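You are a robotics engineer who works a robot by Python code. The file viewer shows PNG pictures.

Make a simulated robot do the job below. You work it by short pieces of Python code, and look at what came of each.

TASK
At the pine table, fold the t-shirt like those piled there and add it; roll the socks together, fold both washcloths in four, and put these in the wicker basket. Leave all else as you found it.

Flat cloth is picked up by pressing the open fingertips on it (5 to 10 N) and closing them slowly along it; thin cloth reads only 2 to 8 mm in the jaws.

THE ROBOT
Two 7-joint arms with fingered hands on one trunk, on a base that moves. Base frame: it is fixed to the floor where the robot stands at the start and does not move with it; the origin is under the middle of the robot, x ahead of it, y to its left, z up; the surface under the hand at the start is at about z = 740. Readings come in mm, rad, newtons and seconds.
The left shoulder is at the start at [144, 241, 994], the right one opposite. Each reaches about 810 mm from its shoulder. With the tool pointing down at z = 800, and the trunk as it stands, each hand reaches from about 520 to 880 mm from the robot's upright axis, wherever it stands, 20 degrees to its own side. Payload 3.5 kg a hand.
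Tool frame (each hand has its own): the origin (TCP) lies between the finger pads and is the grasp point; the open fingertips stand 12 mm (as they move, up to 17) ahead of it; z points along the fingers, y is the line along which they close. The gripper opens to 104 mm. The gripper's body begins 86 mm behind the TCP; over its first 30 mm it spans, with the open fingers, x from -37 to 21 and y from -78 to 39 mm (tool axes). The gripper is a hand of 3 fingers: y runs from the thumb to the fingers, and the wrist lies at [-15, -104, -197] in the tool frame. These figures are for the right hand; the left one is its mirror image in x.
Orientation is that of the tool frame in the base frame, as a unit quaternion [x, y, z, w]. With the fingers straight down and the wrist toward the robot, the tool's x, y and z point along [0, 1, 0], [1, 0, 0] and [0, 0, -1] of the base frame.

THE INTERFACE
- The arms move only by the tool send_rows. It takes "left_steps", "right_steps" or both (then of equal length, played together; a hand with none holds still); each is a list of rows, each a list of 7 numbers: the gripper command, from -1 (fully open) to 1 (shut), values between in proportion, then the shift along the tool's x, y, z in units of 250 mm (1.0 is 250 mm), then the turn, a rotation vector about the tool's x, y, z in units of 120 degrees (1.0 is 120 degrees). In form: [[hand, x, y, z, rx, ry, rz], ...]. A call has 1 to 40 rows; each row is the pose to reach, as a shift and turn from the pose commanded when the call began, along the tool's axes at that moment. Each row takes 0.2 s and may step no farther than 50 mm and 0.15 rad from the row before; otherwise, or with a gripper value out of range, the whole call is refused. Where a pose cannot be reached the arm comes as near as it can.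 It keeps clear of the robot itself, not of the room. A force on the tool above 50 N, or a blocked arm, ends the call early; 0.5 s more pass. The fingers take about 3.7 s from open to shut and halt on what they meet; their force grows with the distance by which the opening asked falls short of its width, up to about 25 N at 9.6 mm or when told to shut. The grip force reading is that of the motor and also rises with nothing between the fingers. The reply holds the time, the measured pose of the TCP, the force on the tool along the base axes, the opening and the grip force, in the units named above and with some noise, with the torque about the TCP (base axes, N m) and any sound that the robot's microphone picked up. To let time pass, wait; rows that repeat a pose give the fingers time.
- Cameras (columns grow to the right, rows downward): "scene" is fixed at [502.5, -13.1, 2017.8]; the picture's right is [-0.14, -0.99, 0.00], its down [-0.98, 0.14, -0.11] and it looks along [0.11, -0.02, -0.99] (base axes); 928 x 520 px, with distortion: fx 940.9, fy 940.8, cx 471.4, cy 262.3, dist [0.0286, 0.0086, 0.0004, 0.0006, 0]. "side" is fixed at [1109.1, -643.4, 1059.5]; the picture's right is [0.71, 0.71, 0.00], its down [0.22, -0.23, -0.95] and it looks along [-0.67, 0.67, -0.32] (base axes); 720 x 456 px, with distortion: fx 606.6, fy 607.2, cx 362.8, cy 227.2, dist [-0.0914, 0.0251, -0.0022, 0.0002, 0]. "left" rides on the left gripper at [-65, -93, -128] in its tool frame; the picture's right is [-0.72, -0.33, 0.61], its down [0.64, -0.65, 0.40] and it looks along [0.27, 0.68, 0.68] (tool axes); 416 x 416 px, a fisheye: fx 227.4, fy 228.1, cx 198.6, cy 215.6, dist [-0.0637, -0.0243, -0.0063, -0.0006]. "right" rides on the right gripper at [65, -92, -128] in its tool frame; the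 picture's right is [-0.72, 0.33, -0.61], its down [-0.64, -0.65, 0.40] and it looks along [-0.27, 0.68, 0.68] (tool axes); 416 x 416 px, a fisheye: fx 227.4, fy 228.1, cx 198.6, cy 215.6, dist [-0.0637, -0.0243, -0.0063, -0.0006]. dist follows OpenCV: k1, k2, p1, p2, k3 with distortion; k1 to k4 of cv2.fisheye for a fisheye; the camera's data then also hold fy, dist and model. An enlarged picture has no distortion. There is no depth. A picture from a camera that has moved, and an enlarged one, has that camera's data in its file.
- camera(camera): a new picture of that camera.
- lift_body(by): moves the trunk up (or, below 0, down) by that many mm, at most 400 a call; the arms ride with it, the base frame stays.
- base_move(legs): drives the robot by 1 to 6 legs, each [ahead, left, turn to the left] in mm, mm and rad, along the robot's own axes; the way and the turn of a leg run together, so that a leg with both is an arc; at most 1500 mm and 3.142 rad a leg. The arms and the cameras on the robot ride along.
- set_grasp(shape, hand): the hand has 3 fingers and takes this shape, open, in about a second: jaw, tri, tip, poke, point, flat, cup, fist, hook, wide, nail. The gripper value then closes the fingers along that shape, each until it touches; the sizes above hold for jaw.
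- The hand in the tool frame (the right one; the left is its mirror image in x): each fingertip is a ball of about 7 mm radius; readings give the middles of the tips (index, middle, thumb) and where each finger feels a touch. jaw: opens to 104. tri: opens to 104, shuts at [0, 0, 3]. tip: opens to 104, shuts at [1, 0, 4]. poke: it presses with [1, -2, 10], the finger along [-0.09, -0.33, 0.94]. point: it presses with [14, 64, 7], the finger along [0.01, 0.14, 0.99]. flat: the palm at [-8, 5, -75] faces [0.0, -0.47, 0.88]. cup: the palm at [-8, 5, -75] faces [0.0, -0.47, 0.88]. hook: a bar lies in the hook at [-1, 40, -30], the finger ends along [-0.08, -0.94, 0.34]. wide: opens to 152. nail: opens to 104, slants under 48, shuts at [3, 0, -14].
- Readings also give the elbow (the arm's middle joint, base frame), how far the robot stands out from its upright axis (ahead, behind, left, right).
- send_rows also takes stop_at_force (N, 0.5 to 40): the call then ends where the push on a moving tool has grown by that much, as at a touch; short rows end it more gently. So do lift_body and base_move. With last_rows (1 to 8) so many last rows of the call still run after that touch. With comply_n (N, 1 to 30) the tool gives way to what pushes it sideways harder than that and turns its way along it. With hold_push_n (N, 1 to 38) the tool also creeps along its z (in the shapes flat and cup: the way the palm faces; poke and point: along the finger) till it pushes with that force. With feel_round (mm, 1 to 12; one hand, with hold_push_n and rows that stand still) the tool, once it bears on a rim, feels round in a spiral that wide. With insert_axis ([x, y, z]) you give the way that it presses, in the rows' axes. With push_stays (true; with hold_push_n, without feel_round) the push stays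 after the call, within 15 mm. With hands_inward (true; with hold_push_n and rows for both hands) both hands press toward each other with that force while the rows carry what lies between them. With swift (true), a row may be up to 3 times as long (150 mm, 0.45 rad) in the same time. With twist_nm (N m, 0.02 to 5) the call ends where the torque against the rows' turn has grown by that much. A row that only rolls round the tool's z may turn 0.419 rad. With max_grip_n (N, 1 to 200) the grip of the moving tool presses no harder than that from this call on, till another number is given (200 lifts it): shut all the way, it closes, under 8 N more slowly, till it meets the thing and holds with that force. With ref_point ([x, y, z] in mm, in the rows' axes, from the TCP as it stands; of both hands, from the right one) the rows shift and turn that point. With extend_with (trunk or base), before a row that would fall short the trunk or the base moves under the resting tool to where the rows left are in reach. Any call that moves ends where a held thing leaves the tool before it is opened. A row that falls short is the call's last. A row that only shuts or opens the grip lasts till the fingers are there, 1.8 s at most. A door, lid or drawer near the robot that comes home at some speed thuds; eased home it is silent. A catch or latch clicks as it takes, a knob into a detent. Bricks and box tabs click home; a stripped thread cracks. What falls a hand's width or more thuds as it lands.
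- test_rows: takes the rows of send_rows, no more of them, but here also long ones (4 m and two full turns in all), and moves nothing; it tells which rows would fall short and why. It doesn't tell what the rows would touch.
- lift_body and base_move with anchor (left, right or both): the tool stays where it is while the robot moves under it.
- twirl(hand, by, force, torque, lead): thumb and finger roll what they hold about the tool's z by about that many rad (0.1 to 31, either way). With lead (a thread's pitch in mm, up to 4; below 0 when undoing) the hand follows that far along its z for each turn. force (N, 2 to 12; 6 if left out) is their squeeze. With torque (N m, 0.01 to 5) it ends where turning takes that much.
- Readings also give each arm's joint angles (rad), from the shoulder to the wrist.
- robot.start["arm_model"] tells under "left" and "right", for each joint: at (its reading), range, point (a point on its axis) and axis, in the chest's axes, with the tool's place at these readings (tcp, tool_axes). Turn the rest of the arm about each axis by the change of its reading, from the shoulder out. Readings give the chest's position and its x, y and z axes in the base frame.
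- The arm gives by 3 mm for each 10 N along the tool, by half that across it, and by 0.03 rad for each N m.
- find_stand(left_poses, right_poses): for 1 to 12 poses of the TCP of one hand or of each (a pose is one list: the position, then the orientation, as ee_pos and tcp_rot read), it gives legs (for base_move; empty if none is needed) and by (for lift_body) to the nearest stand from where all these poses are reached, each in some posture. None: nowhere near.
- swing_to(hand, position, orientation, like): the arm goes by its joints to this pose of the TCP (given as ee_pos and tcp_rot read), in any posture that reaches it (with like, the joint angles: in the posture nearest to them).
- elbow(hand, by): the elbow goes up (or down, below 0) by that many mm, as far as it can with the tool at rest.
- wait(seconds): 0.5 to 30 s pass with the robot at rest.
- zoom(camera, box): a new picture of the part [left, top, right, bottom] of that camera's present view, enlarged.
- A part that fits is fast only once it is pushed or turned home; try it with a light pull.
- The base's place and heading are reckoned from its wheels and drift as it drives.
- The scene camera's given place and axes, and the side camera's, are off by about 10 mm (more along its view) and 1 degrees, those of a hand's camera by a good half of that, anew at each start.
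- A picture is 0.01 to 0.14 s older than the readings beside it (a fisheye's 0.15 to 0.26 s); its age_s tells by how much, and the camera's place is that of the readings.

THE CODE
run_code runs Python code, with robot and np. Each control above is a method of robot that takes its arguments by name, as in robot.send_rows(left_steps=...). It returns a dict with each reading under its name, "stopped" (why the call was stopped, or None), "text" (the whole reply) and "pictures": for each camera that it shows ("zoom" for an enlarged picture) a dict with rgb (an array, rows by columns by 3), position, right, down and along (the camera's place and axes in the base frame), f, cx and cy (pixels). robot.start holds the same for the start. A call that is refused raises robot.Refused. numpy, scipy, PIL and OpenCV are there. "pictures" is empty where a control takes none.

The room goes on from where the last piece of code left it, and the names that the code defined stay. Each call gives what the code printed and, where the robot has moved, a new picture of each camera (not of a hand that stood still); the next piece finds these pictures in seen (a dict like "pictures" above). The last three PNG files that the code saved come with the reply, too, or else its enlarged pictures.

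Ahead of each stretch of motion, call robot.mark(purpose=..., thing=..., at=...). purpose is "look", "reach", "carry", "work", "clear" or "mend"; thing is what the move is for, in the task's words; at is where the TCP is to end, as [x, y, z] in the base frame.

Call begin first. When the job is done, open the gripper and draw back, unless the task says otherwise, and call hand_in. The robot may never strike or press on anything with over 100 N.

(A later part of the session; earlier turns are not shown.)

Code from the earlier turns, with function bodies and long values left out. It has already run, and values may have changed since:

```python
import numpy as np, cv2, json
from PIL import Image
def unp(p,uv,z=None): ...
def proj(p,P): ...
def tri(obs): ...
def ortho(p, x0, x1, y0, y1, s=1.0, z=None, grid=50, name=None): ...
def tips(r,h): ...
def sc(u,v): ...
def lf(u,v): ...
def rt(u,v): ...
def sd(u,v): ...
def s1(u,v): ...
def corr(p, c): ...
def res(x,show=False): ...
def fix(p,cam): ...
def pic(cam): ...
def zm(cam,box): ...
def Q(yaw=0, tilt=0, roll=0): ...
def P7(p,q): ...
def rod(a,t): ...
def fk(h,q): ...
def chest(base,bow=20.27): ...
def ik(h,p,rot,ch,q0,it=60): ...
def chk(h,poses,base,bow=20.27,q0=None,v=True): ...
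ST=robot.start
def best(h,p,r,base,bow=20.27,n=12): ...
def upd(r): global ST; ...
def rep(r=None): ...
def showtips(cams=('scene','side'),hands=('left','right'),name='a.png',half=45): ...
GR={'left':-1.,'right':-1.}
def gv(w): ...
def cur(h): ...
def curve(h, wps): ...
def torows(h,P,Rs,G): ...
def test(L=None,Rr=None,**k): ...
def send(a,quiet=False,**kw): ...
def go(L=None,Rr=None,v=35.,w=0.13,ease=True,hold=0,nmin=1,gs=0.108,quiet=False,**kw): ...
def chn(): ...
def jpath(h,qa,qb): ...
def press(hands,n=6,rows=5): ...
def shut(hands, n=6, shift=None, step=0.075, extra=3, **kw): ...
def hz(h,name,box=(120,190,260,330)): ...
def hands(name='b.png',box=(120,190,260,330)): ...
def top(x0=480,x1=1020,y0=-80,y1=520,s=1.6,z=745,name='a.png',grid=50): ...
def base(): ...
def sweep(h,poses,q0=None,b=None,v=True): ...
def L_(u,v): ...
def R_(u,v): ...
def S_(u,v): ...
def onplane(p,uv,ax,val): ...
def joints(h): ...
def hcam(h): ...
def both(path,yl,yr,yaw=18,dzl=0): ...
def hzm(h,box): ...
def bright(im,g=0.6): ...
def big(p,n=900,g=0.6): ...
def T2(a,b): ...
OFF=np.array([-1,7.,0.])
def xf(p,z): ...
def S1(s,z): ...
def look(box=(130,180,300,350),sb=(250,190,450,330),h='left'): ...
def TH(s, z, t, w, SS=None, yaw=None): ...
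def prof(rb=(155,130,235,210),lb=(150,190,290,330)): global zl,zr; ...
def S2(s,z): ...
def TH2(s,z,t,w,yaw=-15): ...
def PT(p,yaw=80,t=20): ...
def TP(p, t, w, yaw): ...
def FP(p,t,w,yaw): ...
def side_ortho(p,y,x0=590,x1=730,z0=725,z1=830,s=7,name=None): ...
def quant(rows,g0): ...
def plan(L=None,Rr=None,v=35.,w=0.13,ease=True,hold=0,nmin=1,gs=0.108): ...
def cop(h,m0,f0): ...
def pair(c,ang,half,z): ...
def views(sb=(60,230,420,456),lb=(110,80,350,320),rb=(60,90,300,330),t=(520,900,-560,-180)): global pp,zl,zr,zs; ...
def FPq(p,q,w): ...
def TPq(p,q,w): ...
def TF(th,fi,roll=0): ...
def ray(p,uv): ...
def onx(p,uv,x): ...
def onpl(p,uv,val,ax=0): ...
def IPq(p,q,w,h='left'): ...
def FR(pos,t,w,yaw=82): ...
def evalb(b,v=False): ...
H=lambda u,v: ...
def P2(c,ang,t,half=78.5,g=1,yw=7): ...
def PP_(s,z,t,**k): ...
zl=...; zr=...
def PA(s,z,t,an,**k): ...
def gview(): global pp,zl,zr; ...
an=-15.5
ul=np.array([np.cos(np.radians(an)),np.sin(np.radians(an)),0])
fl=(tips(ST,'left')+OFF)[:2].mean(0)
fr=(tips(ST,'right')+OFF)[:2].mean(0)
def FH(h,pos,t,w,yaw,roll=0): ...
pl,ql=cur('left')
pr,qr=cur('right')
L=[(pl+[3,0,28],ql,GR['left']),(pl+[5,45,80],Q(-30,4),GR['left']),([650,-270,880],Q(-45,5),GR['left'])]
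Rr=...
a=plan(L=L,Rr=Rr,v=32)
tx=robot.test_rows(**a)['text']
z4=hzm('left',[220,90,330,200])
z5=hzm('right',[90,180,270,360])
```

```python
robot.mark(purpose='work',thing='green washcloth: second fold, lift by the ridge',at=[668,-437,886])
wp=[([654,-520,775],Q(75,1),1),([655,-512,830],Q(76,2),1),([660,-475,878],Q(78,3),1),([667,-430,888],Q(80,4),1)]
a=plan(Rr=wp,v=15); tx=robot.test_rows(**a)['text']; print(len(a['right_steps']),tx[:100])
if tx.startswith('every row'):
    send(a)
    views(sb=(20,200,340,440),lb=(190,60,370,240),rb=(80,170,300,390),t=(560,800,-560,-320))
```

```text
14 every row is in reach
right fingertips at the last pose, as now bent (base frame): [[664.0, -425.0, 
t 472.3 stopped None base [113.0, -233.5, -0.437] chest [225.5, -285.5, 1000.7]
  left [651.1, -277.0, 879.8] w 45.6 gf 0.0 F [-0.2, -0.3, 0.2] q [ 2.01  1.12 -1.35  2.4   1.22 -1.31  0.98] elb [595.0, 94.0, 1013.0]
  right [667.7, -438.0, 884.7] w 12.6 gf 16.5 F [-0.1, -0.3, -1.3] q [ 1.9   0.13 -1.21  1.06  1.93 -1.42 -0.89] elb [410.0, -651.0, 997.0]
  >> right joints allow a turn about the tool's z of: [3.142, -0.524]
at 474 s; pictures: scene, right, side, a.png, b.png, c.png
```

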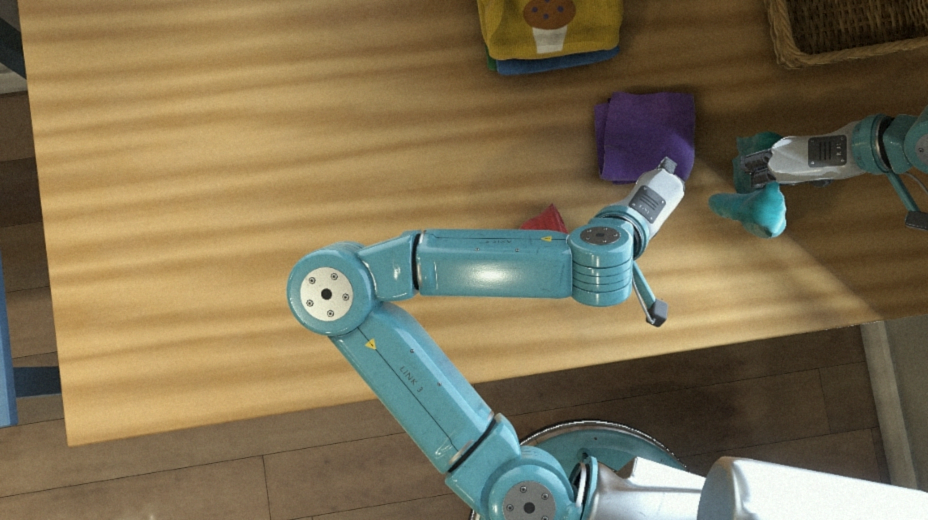

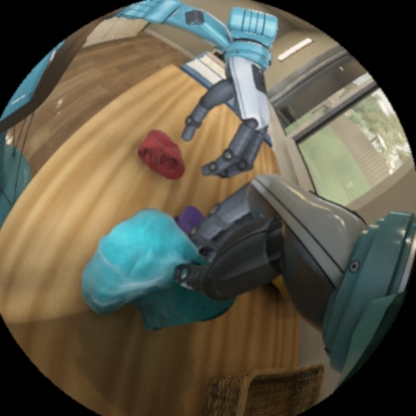

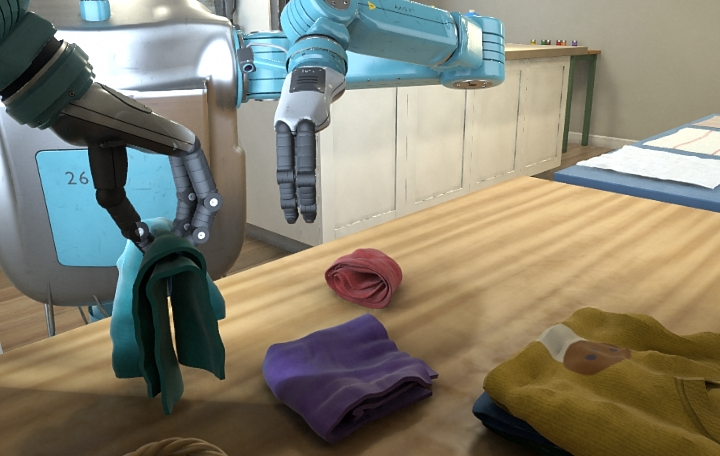

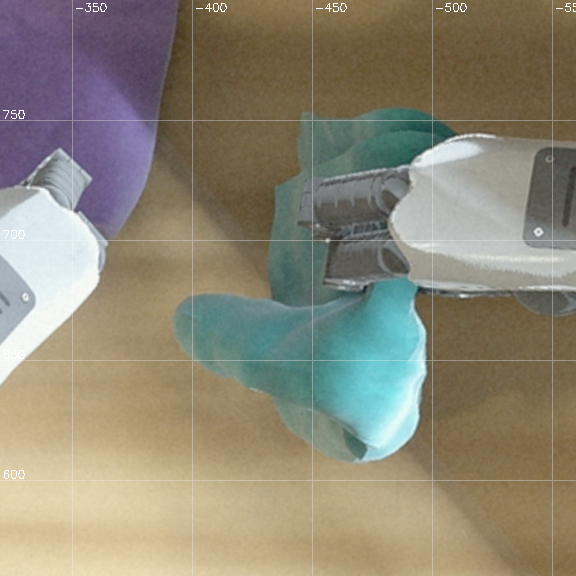

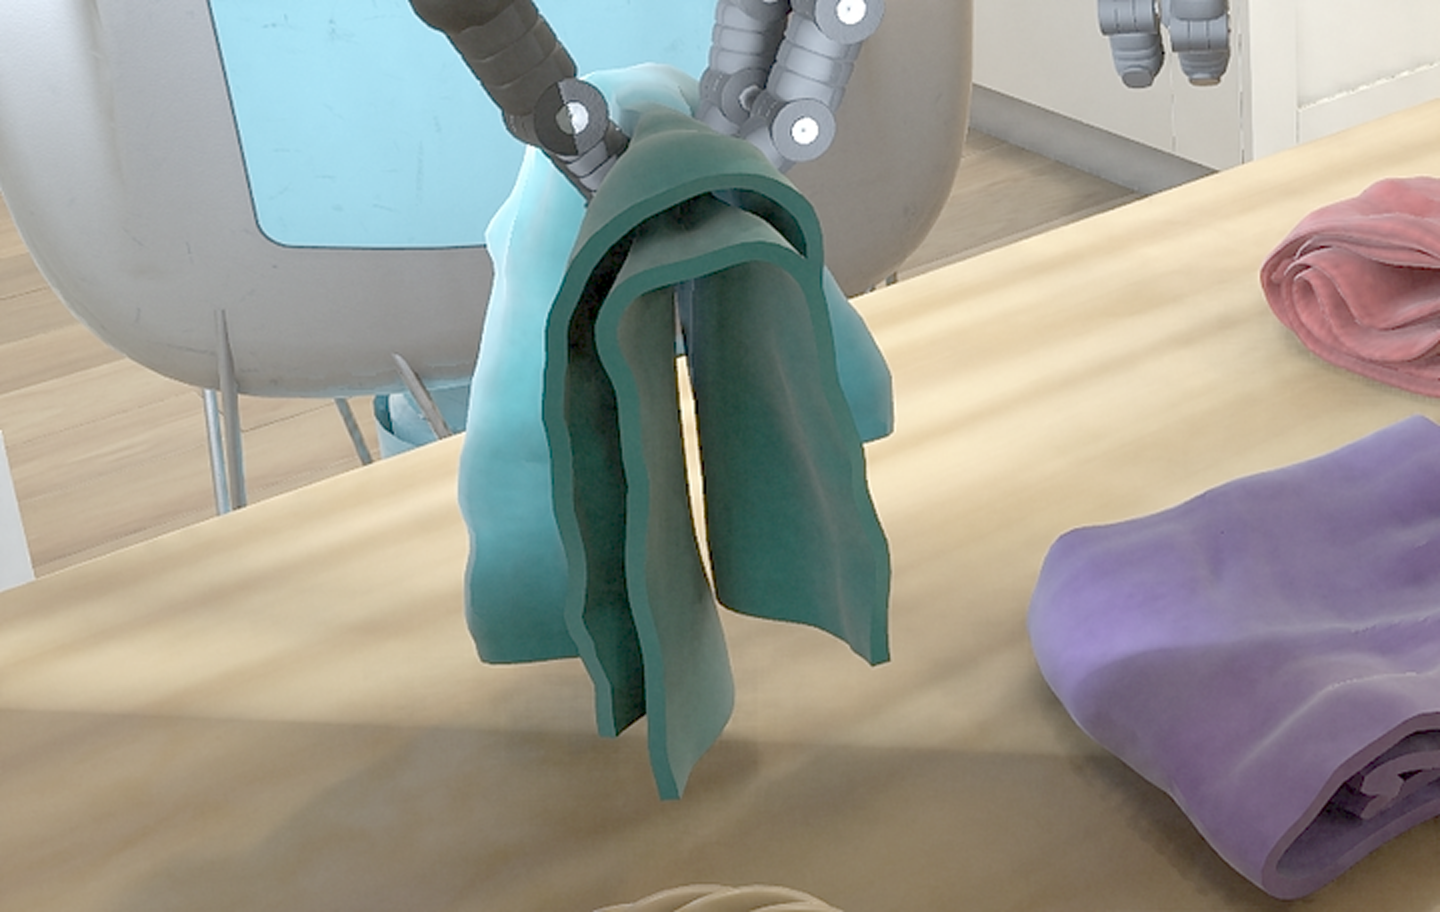

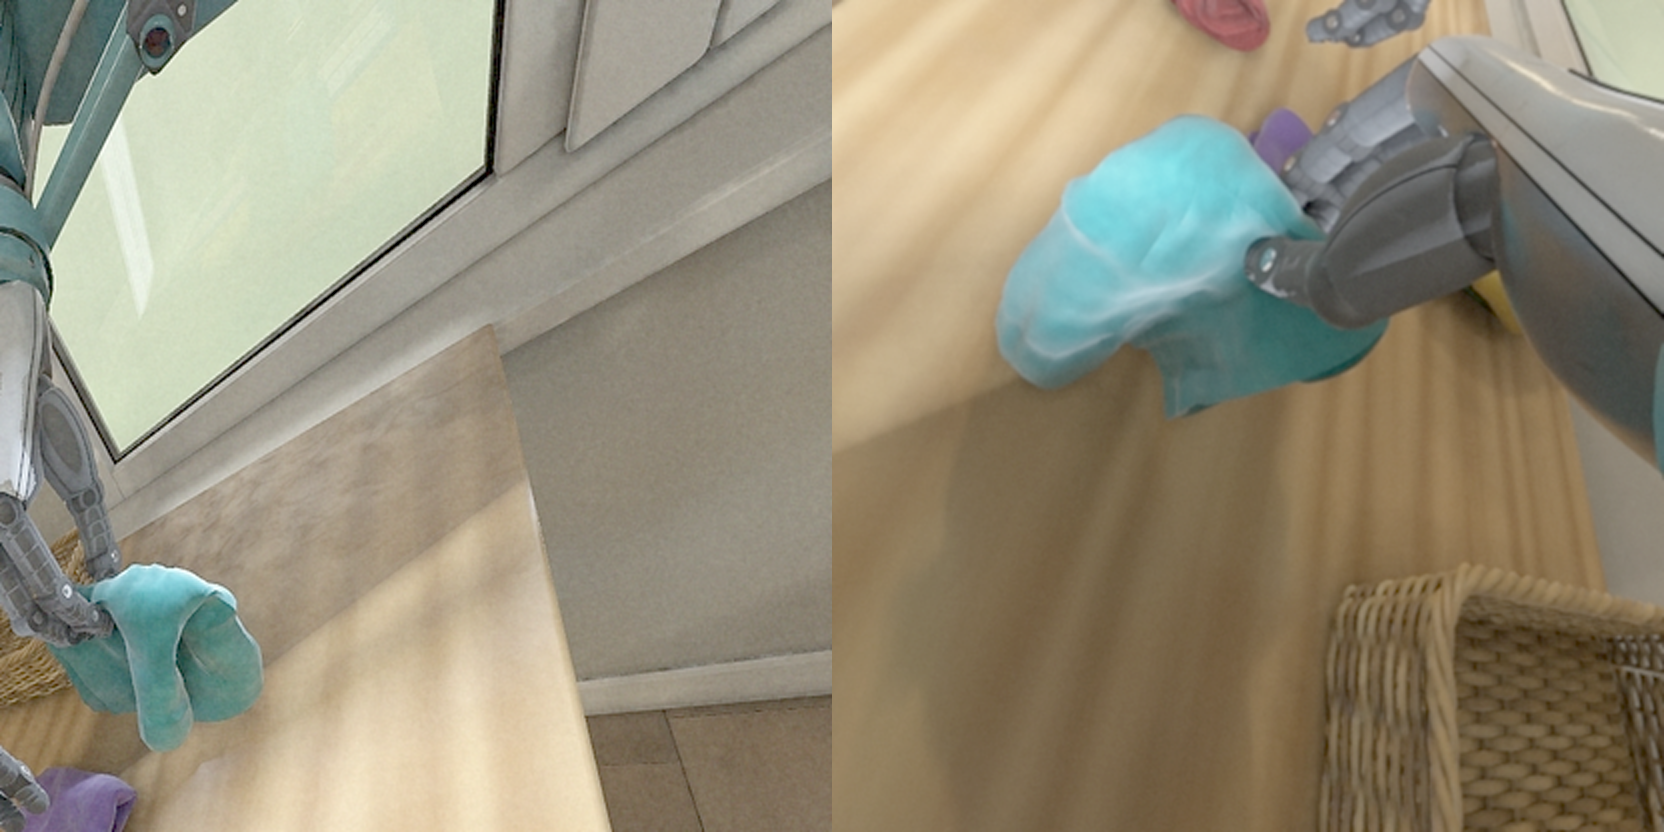

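```python
yw=80; u=np.array([np.cos(np.radians(yw)),np.sin(np.radians(yw)),0]); P0=np.array([668,-424,0.])
arc=[(0,876,5),(12,862,6),(38,848,9),(66,831,12),(92,809,15),(112,785,18),(122,766,20)]
wp=[(P0-u*d+[0,0,z],Q(yw,t),1) for d,z,t in arc]
a=plan(Rr=wp,v=13); tx=robot.test_rows(**a)['text']; print(len(a['right_steps']),tx[:100])
if tx.startswith('every row'):
    robot.mark(purpose='work',thing='green washcloth: second fold, lay it down',at=list(np.round(wp[-1][0]-OFF)))
    send(a); gview()
    z4=hzm('left',[215,110,335,230]); z5=hzm('right',[110,160,290,340]); Image.fromarray(np.hstack([big(z4,832,0.45),big(z5,832,0.45)])).save('c.png')
```

```text
16 every row is in reach
right fingertips at the last pose, as now bent (base frame): [[645.0, -538.0, 
t 477.0 stopped None base [113.0, -233.5, -0.437] chest [225.5, -285.5, 1000.7]
  left [651.0, -276.9, 879.8] w 45.6 gf 0.0 F [-0.2, -0.4, 0.0] q [ 2.01  1.12 -1.35  2.4   1.22 -1.31  0.98] elb [595.0, 94.0, 1013.0]
  right [647.4, -550.9, 766.1] w 11.3 gf 15.6 F [0.9, 1.6, -0.2] q [ 1.56  0.37 -1.06  0.97  2.05 -1.44 -1.37] elb [354.0, -706.0, 903.0]
  >> right joints allow a turn about the tool's z of: [4.014, -0.349]
at 477 s; pictures: scene, right, side, a.png, b.png, c.png
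```

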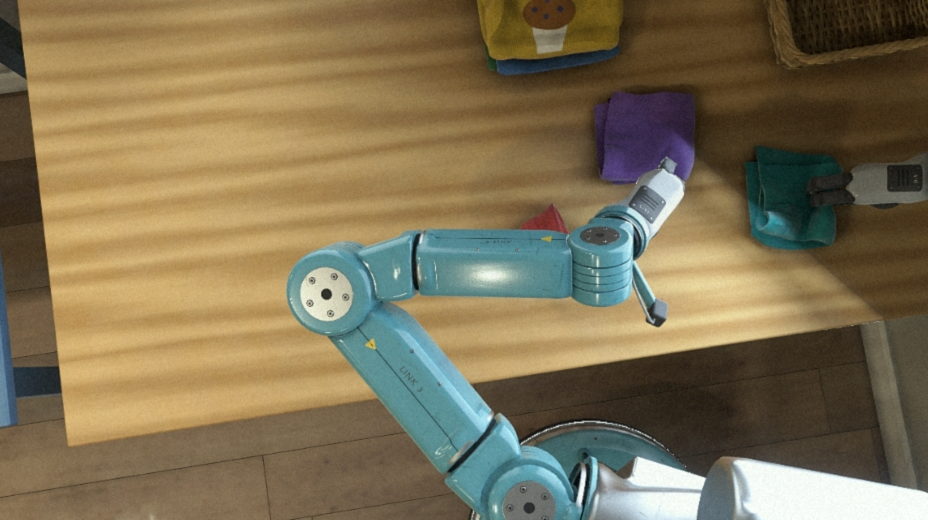

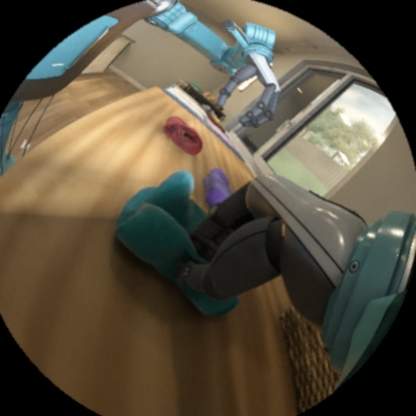

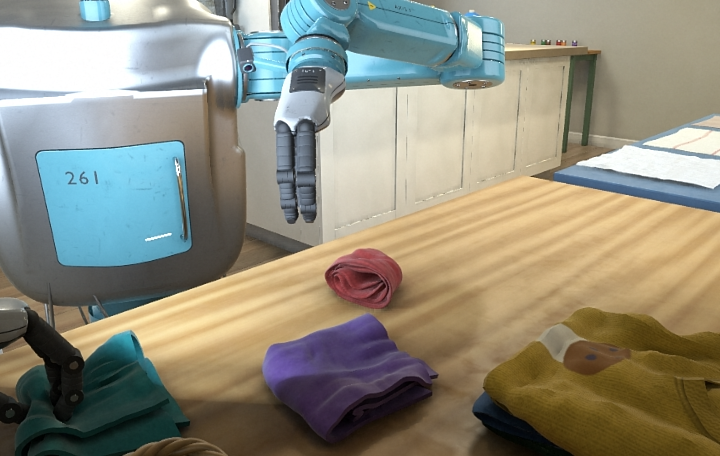

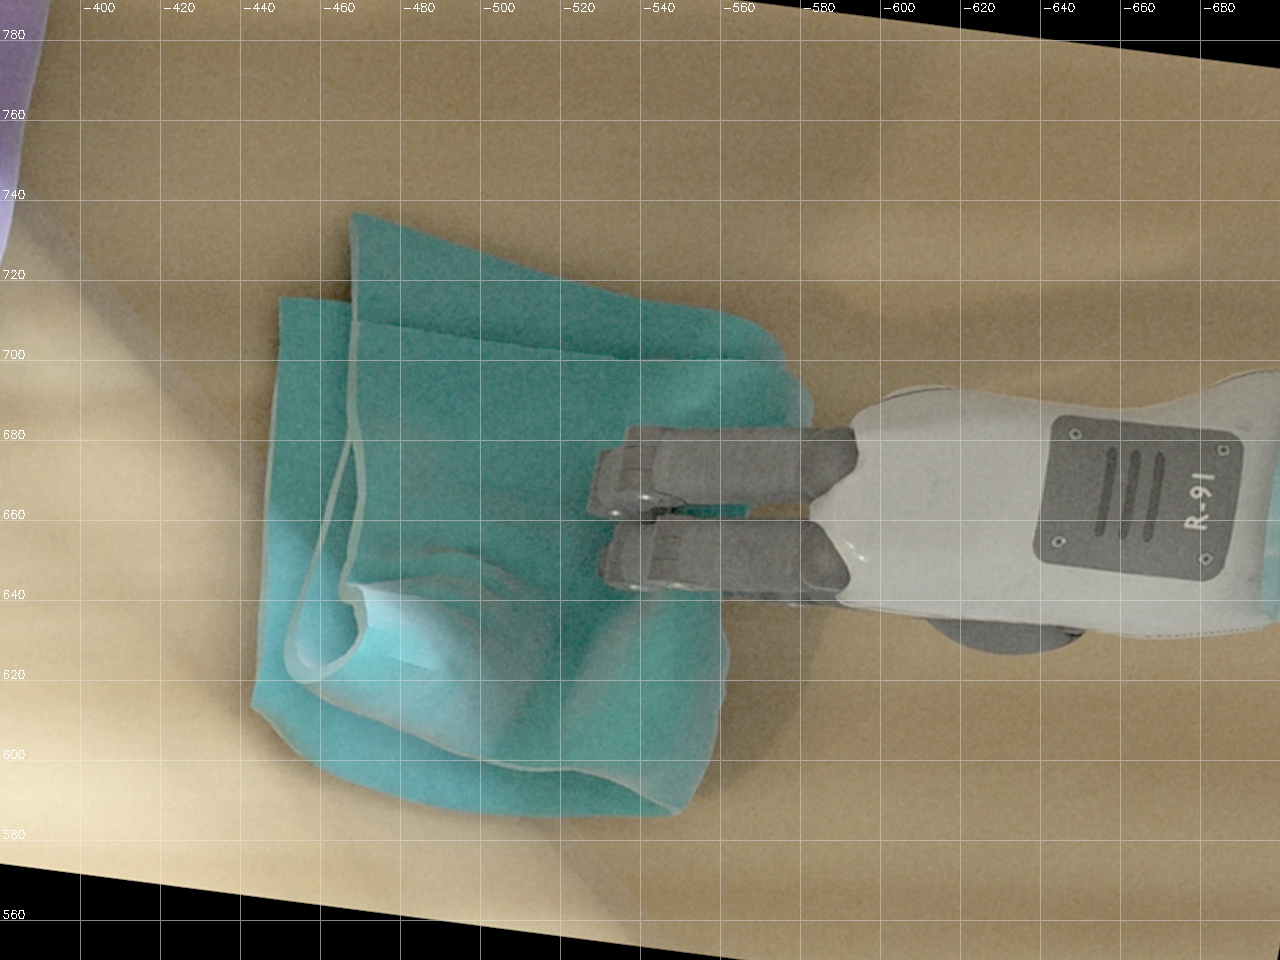

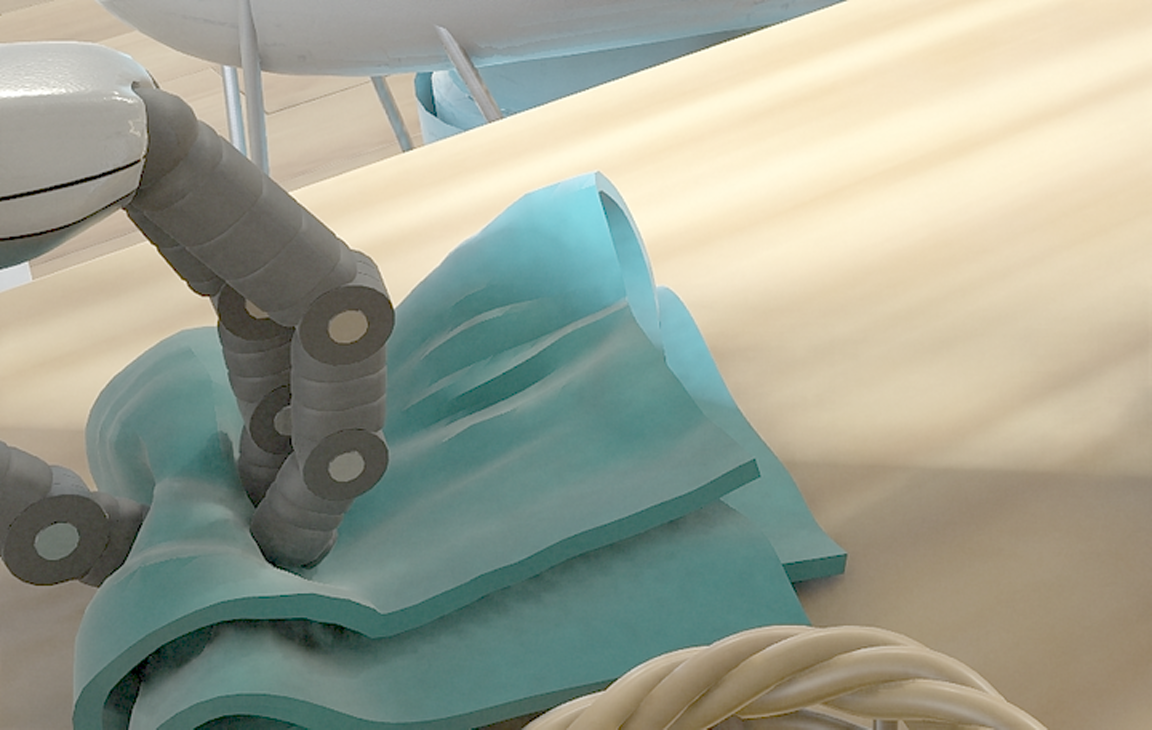

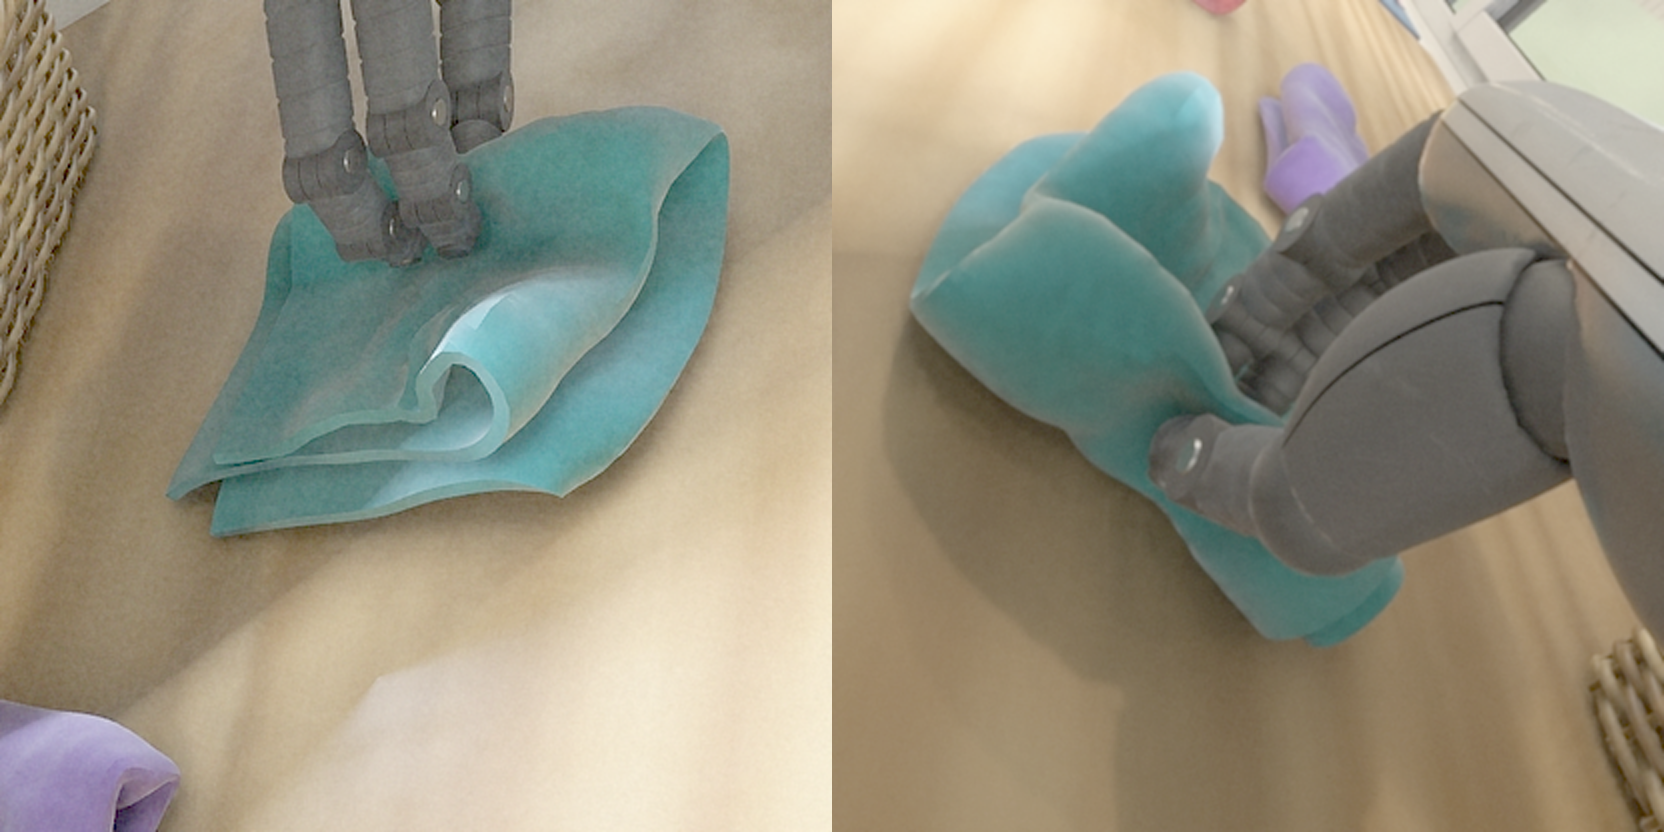

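```python
BS=[160,-330,0.35]
print('check'); 
sweep('right',[([900,-250,965],Q(30,3)),([1000,-500,965],Q(10,10)),([1075,-616,950],Q(0,14)),([1080,-616,872],Q(0,14)),([1040,-616,850],Q(0,15)),([985,-616,776],Q(0,20))],b=BS,q0=[1.9,0.6,-1.3,1.3,1.4,-1.1,0.2])
wp=[(P0-u*112+[0,0,795],Q(80,17),1),(P0-u*90+[0,0,850],Q(76,11),1),([665,-540,915],Q(50,5),1),([700,-650,965],Q(-10,4),1)]
a=plan(Rr=wp,v=24,w=0.11); tx=robot.test_rows(**a)['text']; print(len(a['right_steps']),tx[:100])
if tx.startswith('every row'):
    robot.mark(purpose='carry',thing='green washcloth to the wicker basket',at=[986,-623,776])
    send(a)
    z5=hzm('right',[60,150,300,390]); Image.fromarray(big(z5,832,0.45)).save('c.png')
```

```text
check
  right [ 900 -250  965] [] err 0 margin 0.65 j6 elbow [ 672. -542. 1053.] q [ 2.12  0.55 -1.33  1.3   1.26 -1.36  0.57]
  right [1000 -500  965] [] err 0 margin 0.76 j6 elbow [ 640. -654. 1025.] q [ 2.03  0.94 -1.2   1.19  1.14 -1.25  0.39]
  right [1075 -616  950] [] err 0 margin 0.48 j4 elbow [ 659. -610. 1034.] q [ 2.04  0.78 -1.06  0.51  1.07 -1.03  0.02]
  right [1080 -616  872] [] err 0 margin 0.60 j4 elbow [ 656. -626.  987.] q [ 1.82  0.83 -1.    0.63  1.05 -0.91  0.09]
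  right [1040 -616  850] [] err 0 margin 1.05 j4 elbow [ 619. -686.  960.] q [ 1.63  1.06 -0.98  1.09  0.99 -0.93  0.37]
  right [ 985 -616  776] [] err 0 margin 1.02 j4 elbow [ 563. -741.  943.] q [ 1.28  1.29 -0.98  1.5   0.74 -0.71  0.84]
20 every row is in reach
right fingertips at the last pose, as now bent (base frame): [[715.0, -654.0, 
t 481.7 stopped None base [113.0, -233.5, -0.437] chest [225.8, -285.7, 1000.3]
  left [651.1, -277.0, 879.8] w 45.6 gf 0.0 F [-0.4, -0.7, 0.0] q [ 2.01  1.12 -1.35  2.4   1.22 -1.31  0.98] elb [595.0, 94.0, 1013.0]
  right [701.5, -656.9, 964.2] w 9.2 gf 15.8 F [0.3, 0.5, -0.8] q [ 2.17  0.51 -1.43  1.34  1.32 -1.28  0.61] elb [331.0, -735.0, 1066.0]
  >> right joints allow a turn about the tool's z of: [1.571, -1.047]
at 483 s; pictures: scene, right, side, c.png
```

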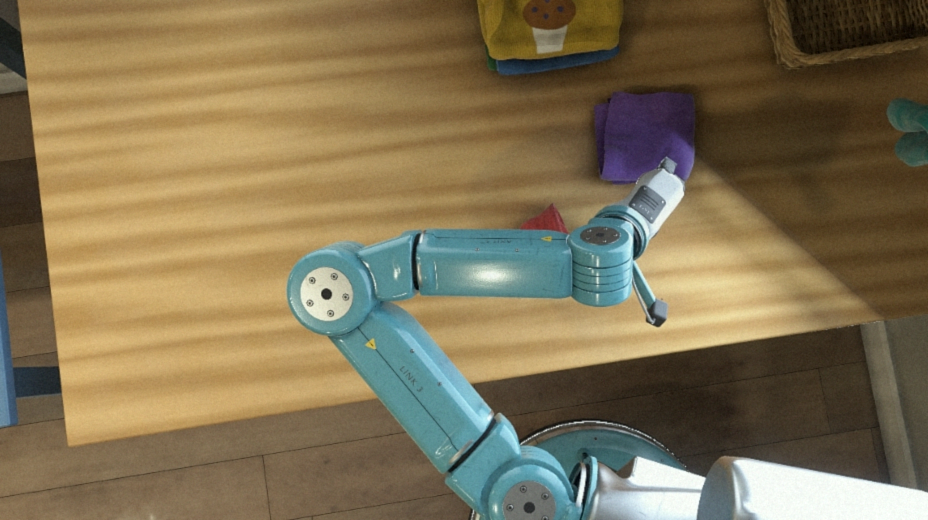

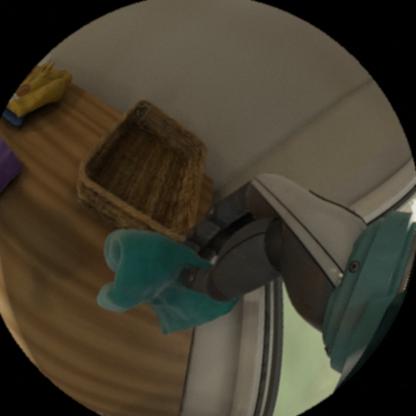

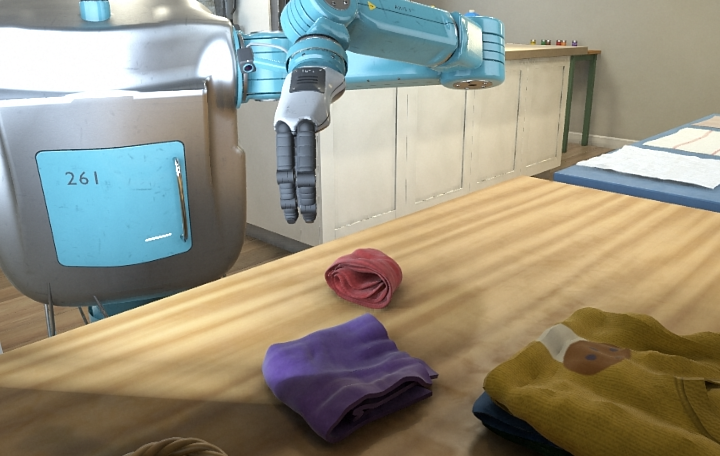

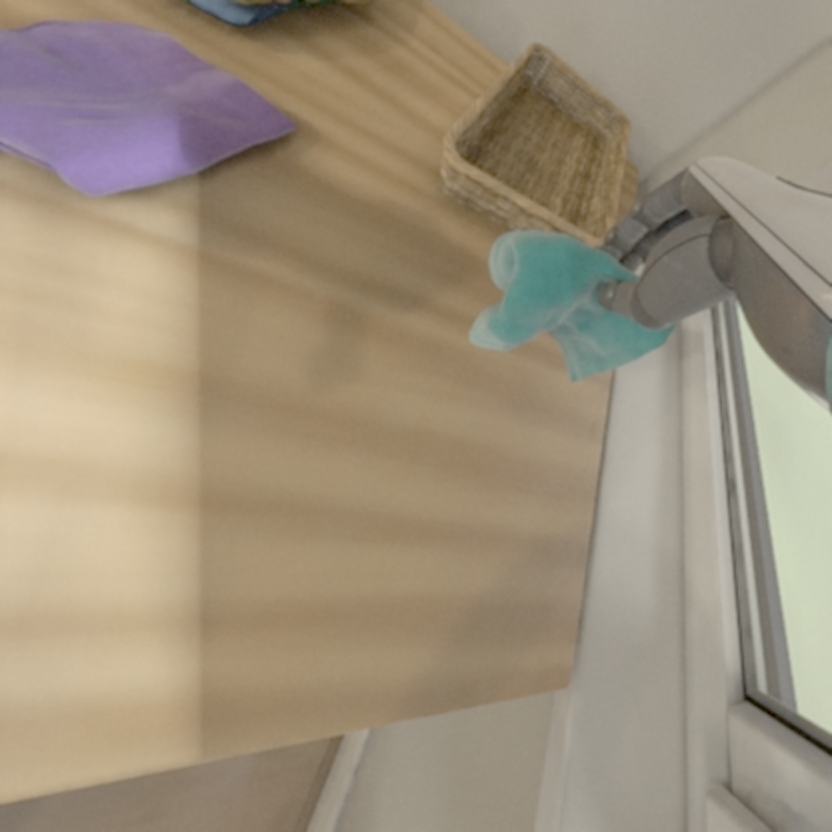

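```python
zl=hcam('left'); uv=proj(zl,[[700,-650,900]])[0]; print(uv)
z4=hzm('left',[max(0,uv[0]-55),max(0,uv[1]-55),max(0,uv[0]-55)+110,max(0,uv[1]-55)+110]); z5=hzm('right',[85,205,245,365]); Image.fromarray(np.hstack([big(z4,832,0.45),big(z5,832,0.45)])).save('c.png')
print(tips(ST,'right')+OFF); print([l for l in ST['text'].split('\n') if 'touch' in l or 'feel' in l])
```

```text
[233.432  48.661]
[[ 709.864 -645.179  961.636]
 [ 711.588 -663.16   961.26 ]
 [ 691.117 -653.523  962.534]]
[]
at 483 s; pictures: c.png
```

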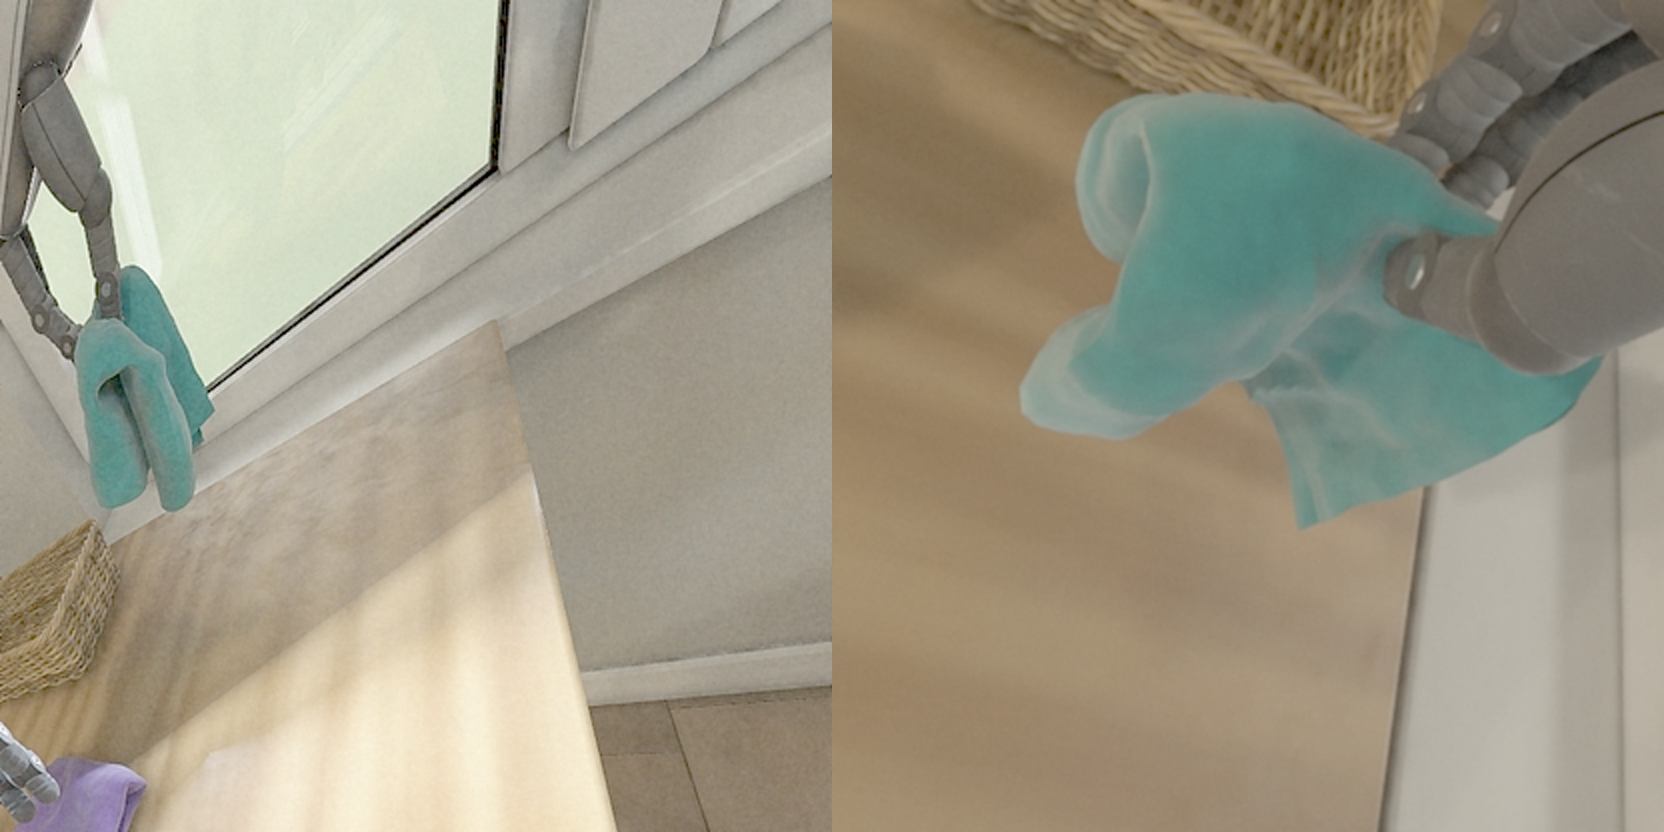

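```python
robot.mark(purpose='carry',thing='green washcloth to the wicker basket',at=[900,-215,965])
r=upd(robot.base_move(legs=[[52,-96,0.787]])); rep(r); print([l for l in r['text'].split('\n') if l.startswith('stands')])
showtips(cams=('scene','side'),hands=('left','right'),half=30)
```

```text
t 485.4 stopped None base [160.2, -327.7, 0.333] chest [277.2, -287.5, 1000.3]
  left [577.5, 13.9, 879.7] w 45.6 gf 0.0 F [0.7, -0.6, 0.0] q [ 2.01  1.12 -1.35  2.4   1.22 -1.31  0.98] elb [279.0, 242.0, 1013.0]
  right [876.9, -225.0, 963.9] w 9.7 gf 15.2 F [-0.1, 0.5, -1.1] q [ 2.17  0.51 -1.42  1.34  1.33 -1.28  0.61] elb [665.0, -540.0, 1065.0]
['stands out: [770.0, 240.0, 560.0, 430.0]']
scene left mm/px 0.182
scene right mm/px 0.174
side left mm/px 0.183
side right mm/px 0.106
at 487 s; pictures: scene, right, left, side, a.png
```

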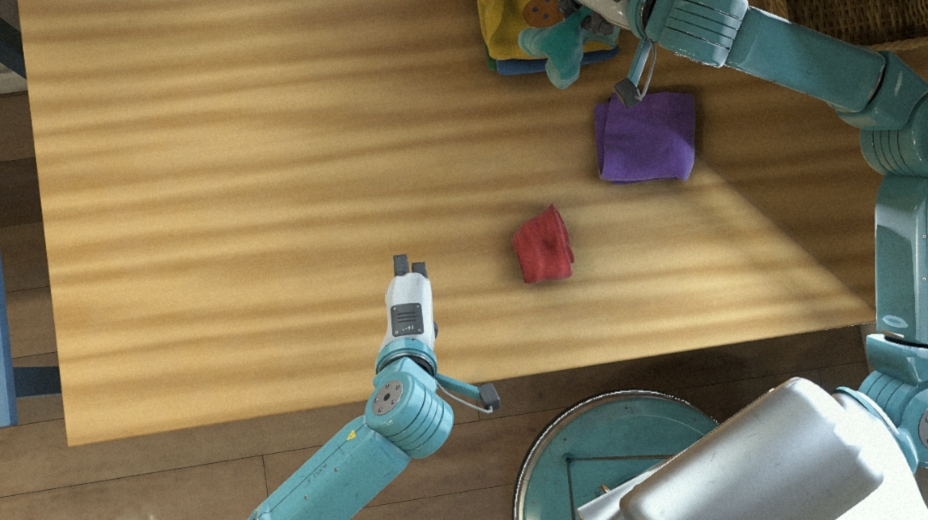

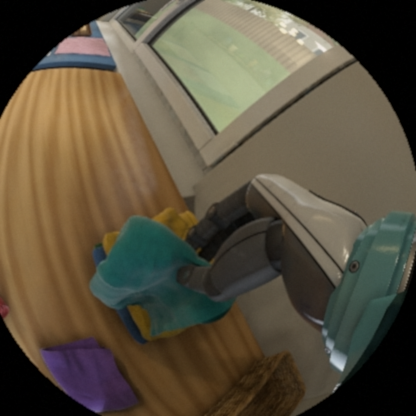

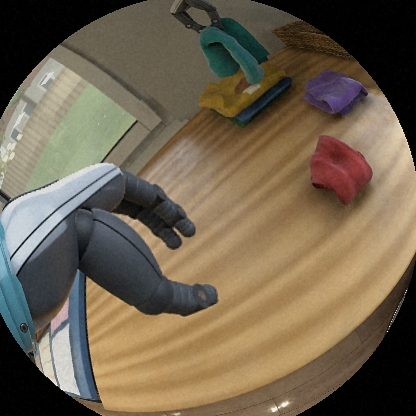

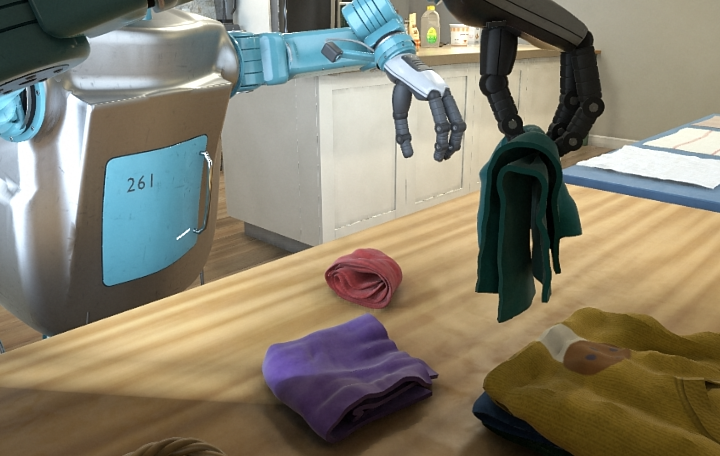

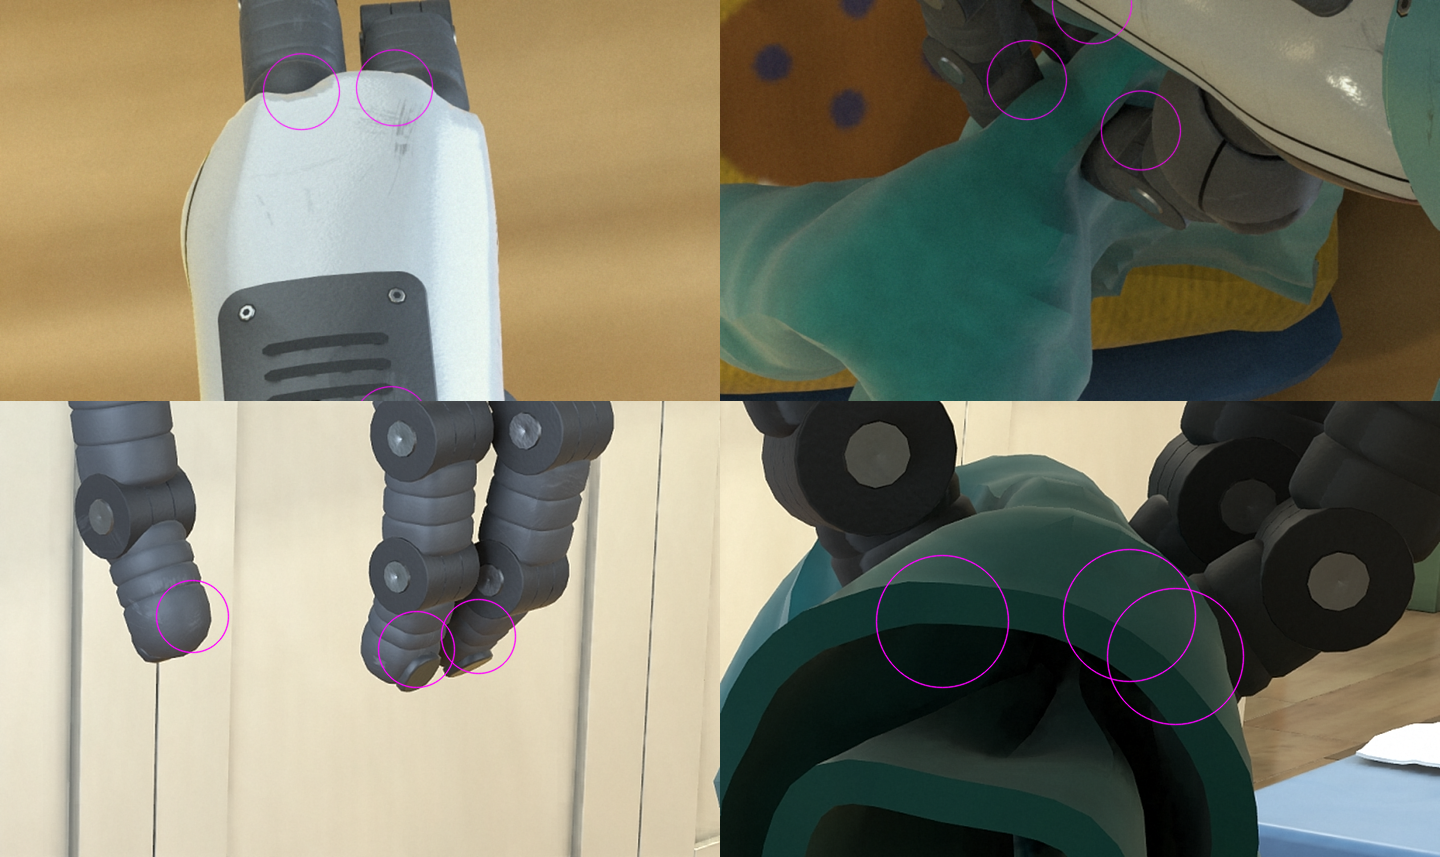

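```python
zs=zm('side',[360,110,700,335]); Image.fromarray(cv2.resize(bright(zs['rgb'],0.42),None,fx=2,fy=2,interpolation=cv2.INTER_CUBIC)).save('b.png')
zl=hcam('left'); z4=hzm('left',[190,5,290,105]); z5=hzm('right',[80,200,250,370]); Image.fromarray(np.hstack([big(z4,832,0.45),big(z5,832,0.45)])).save('c.png')
```

```text
at 488 s; pictures: b.png, c.png
```

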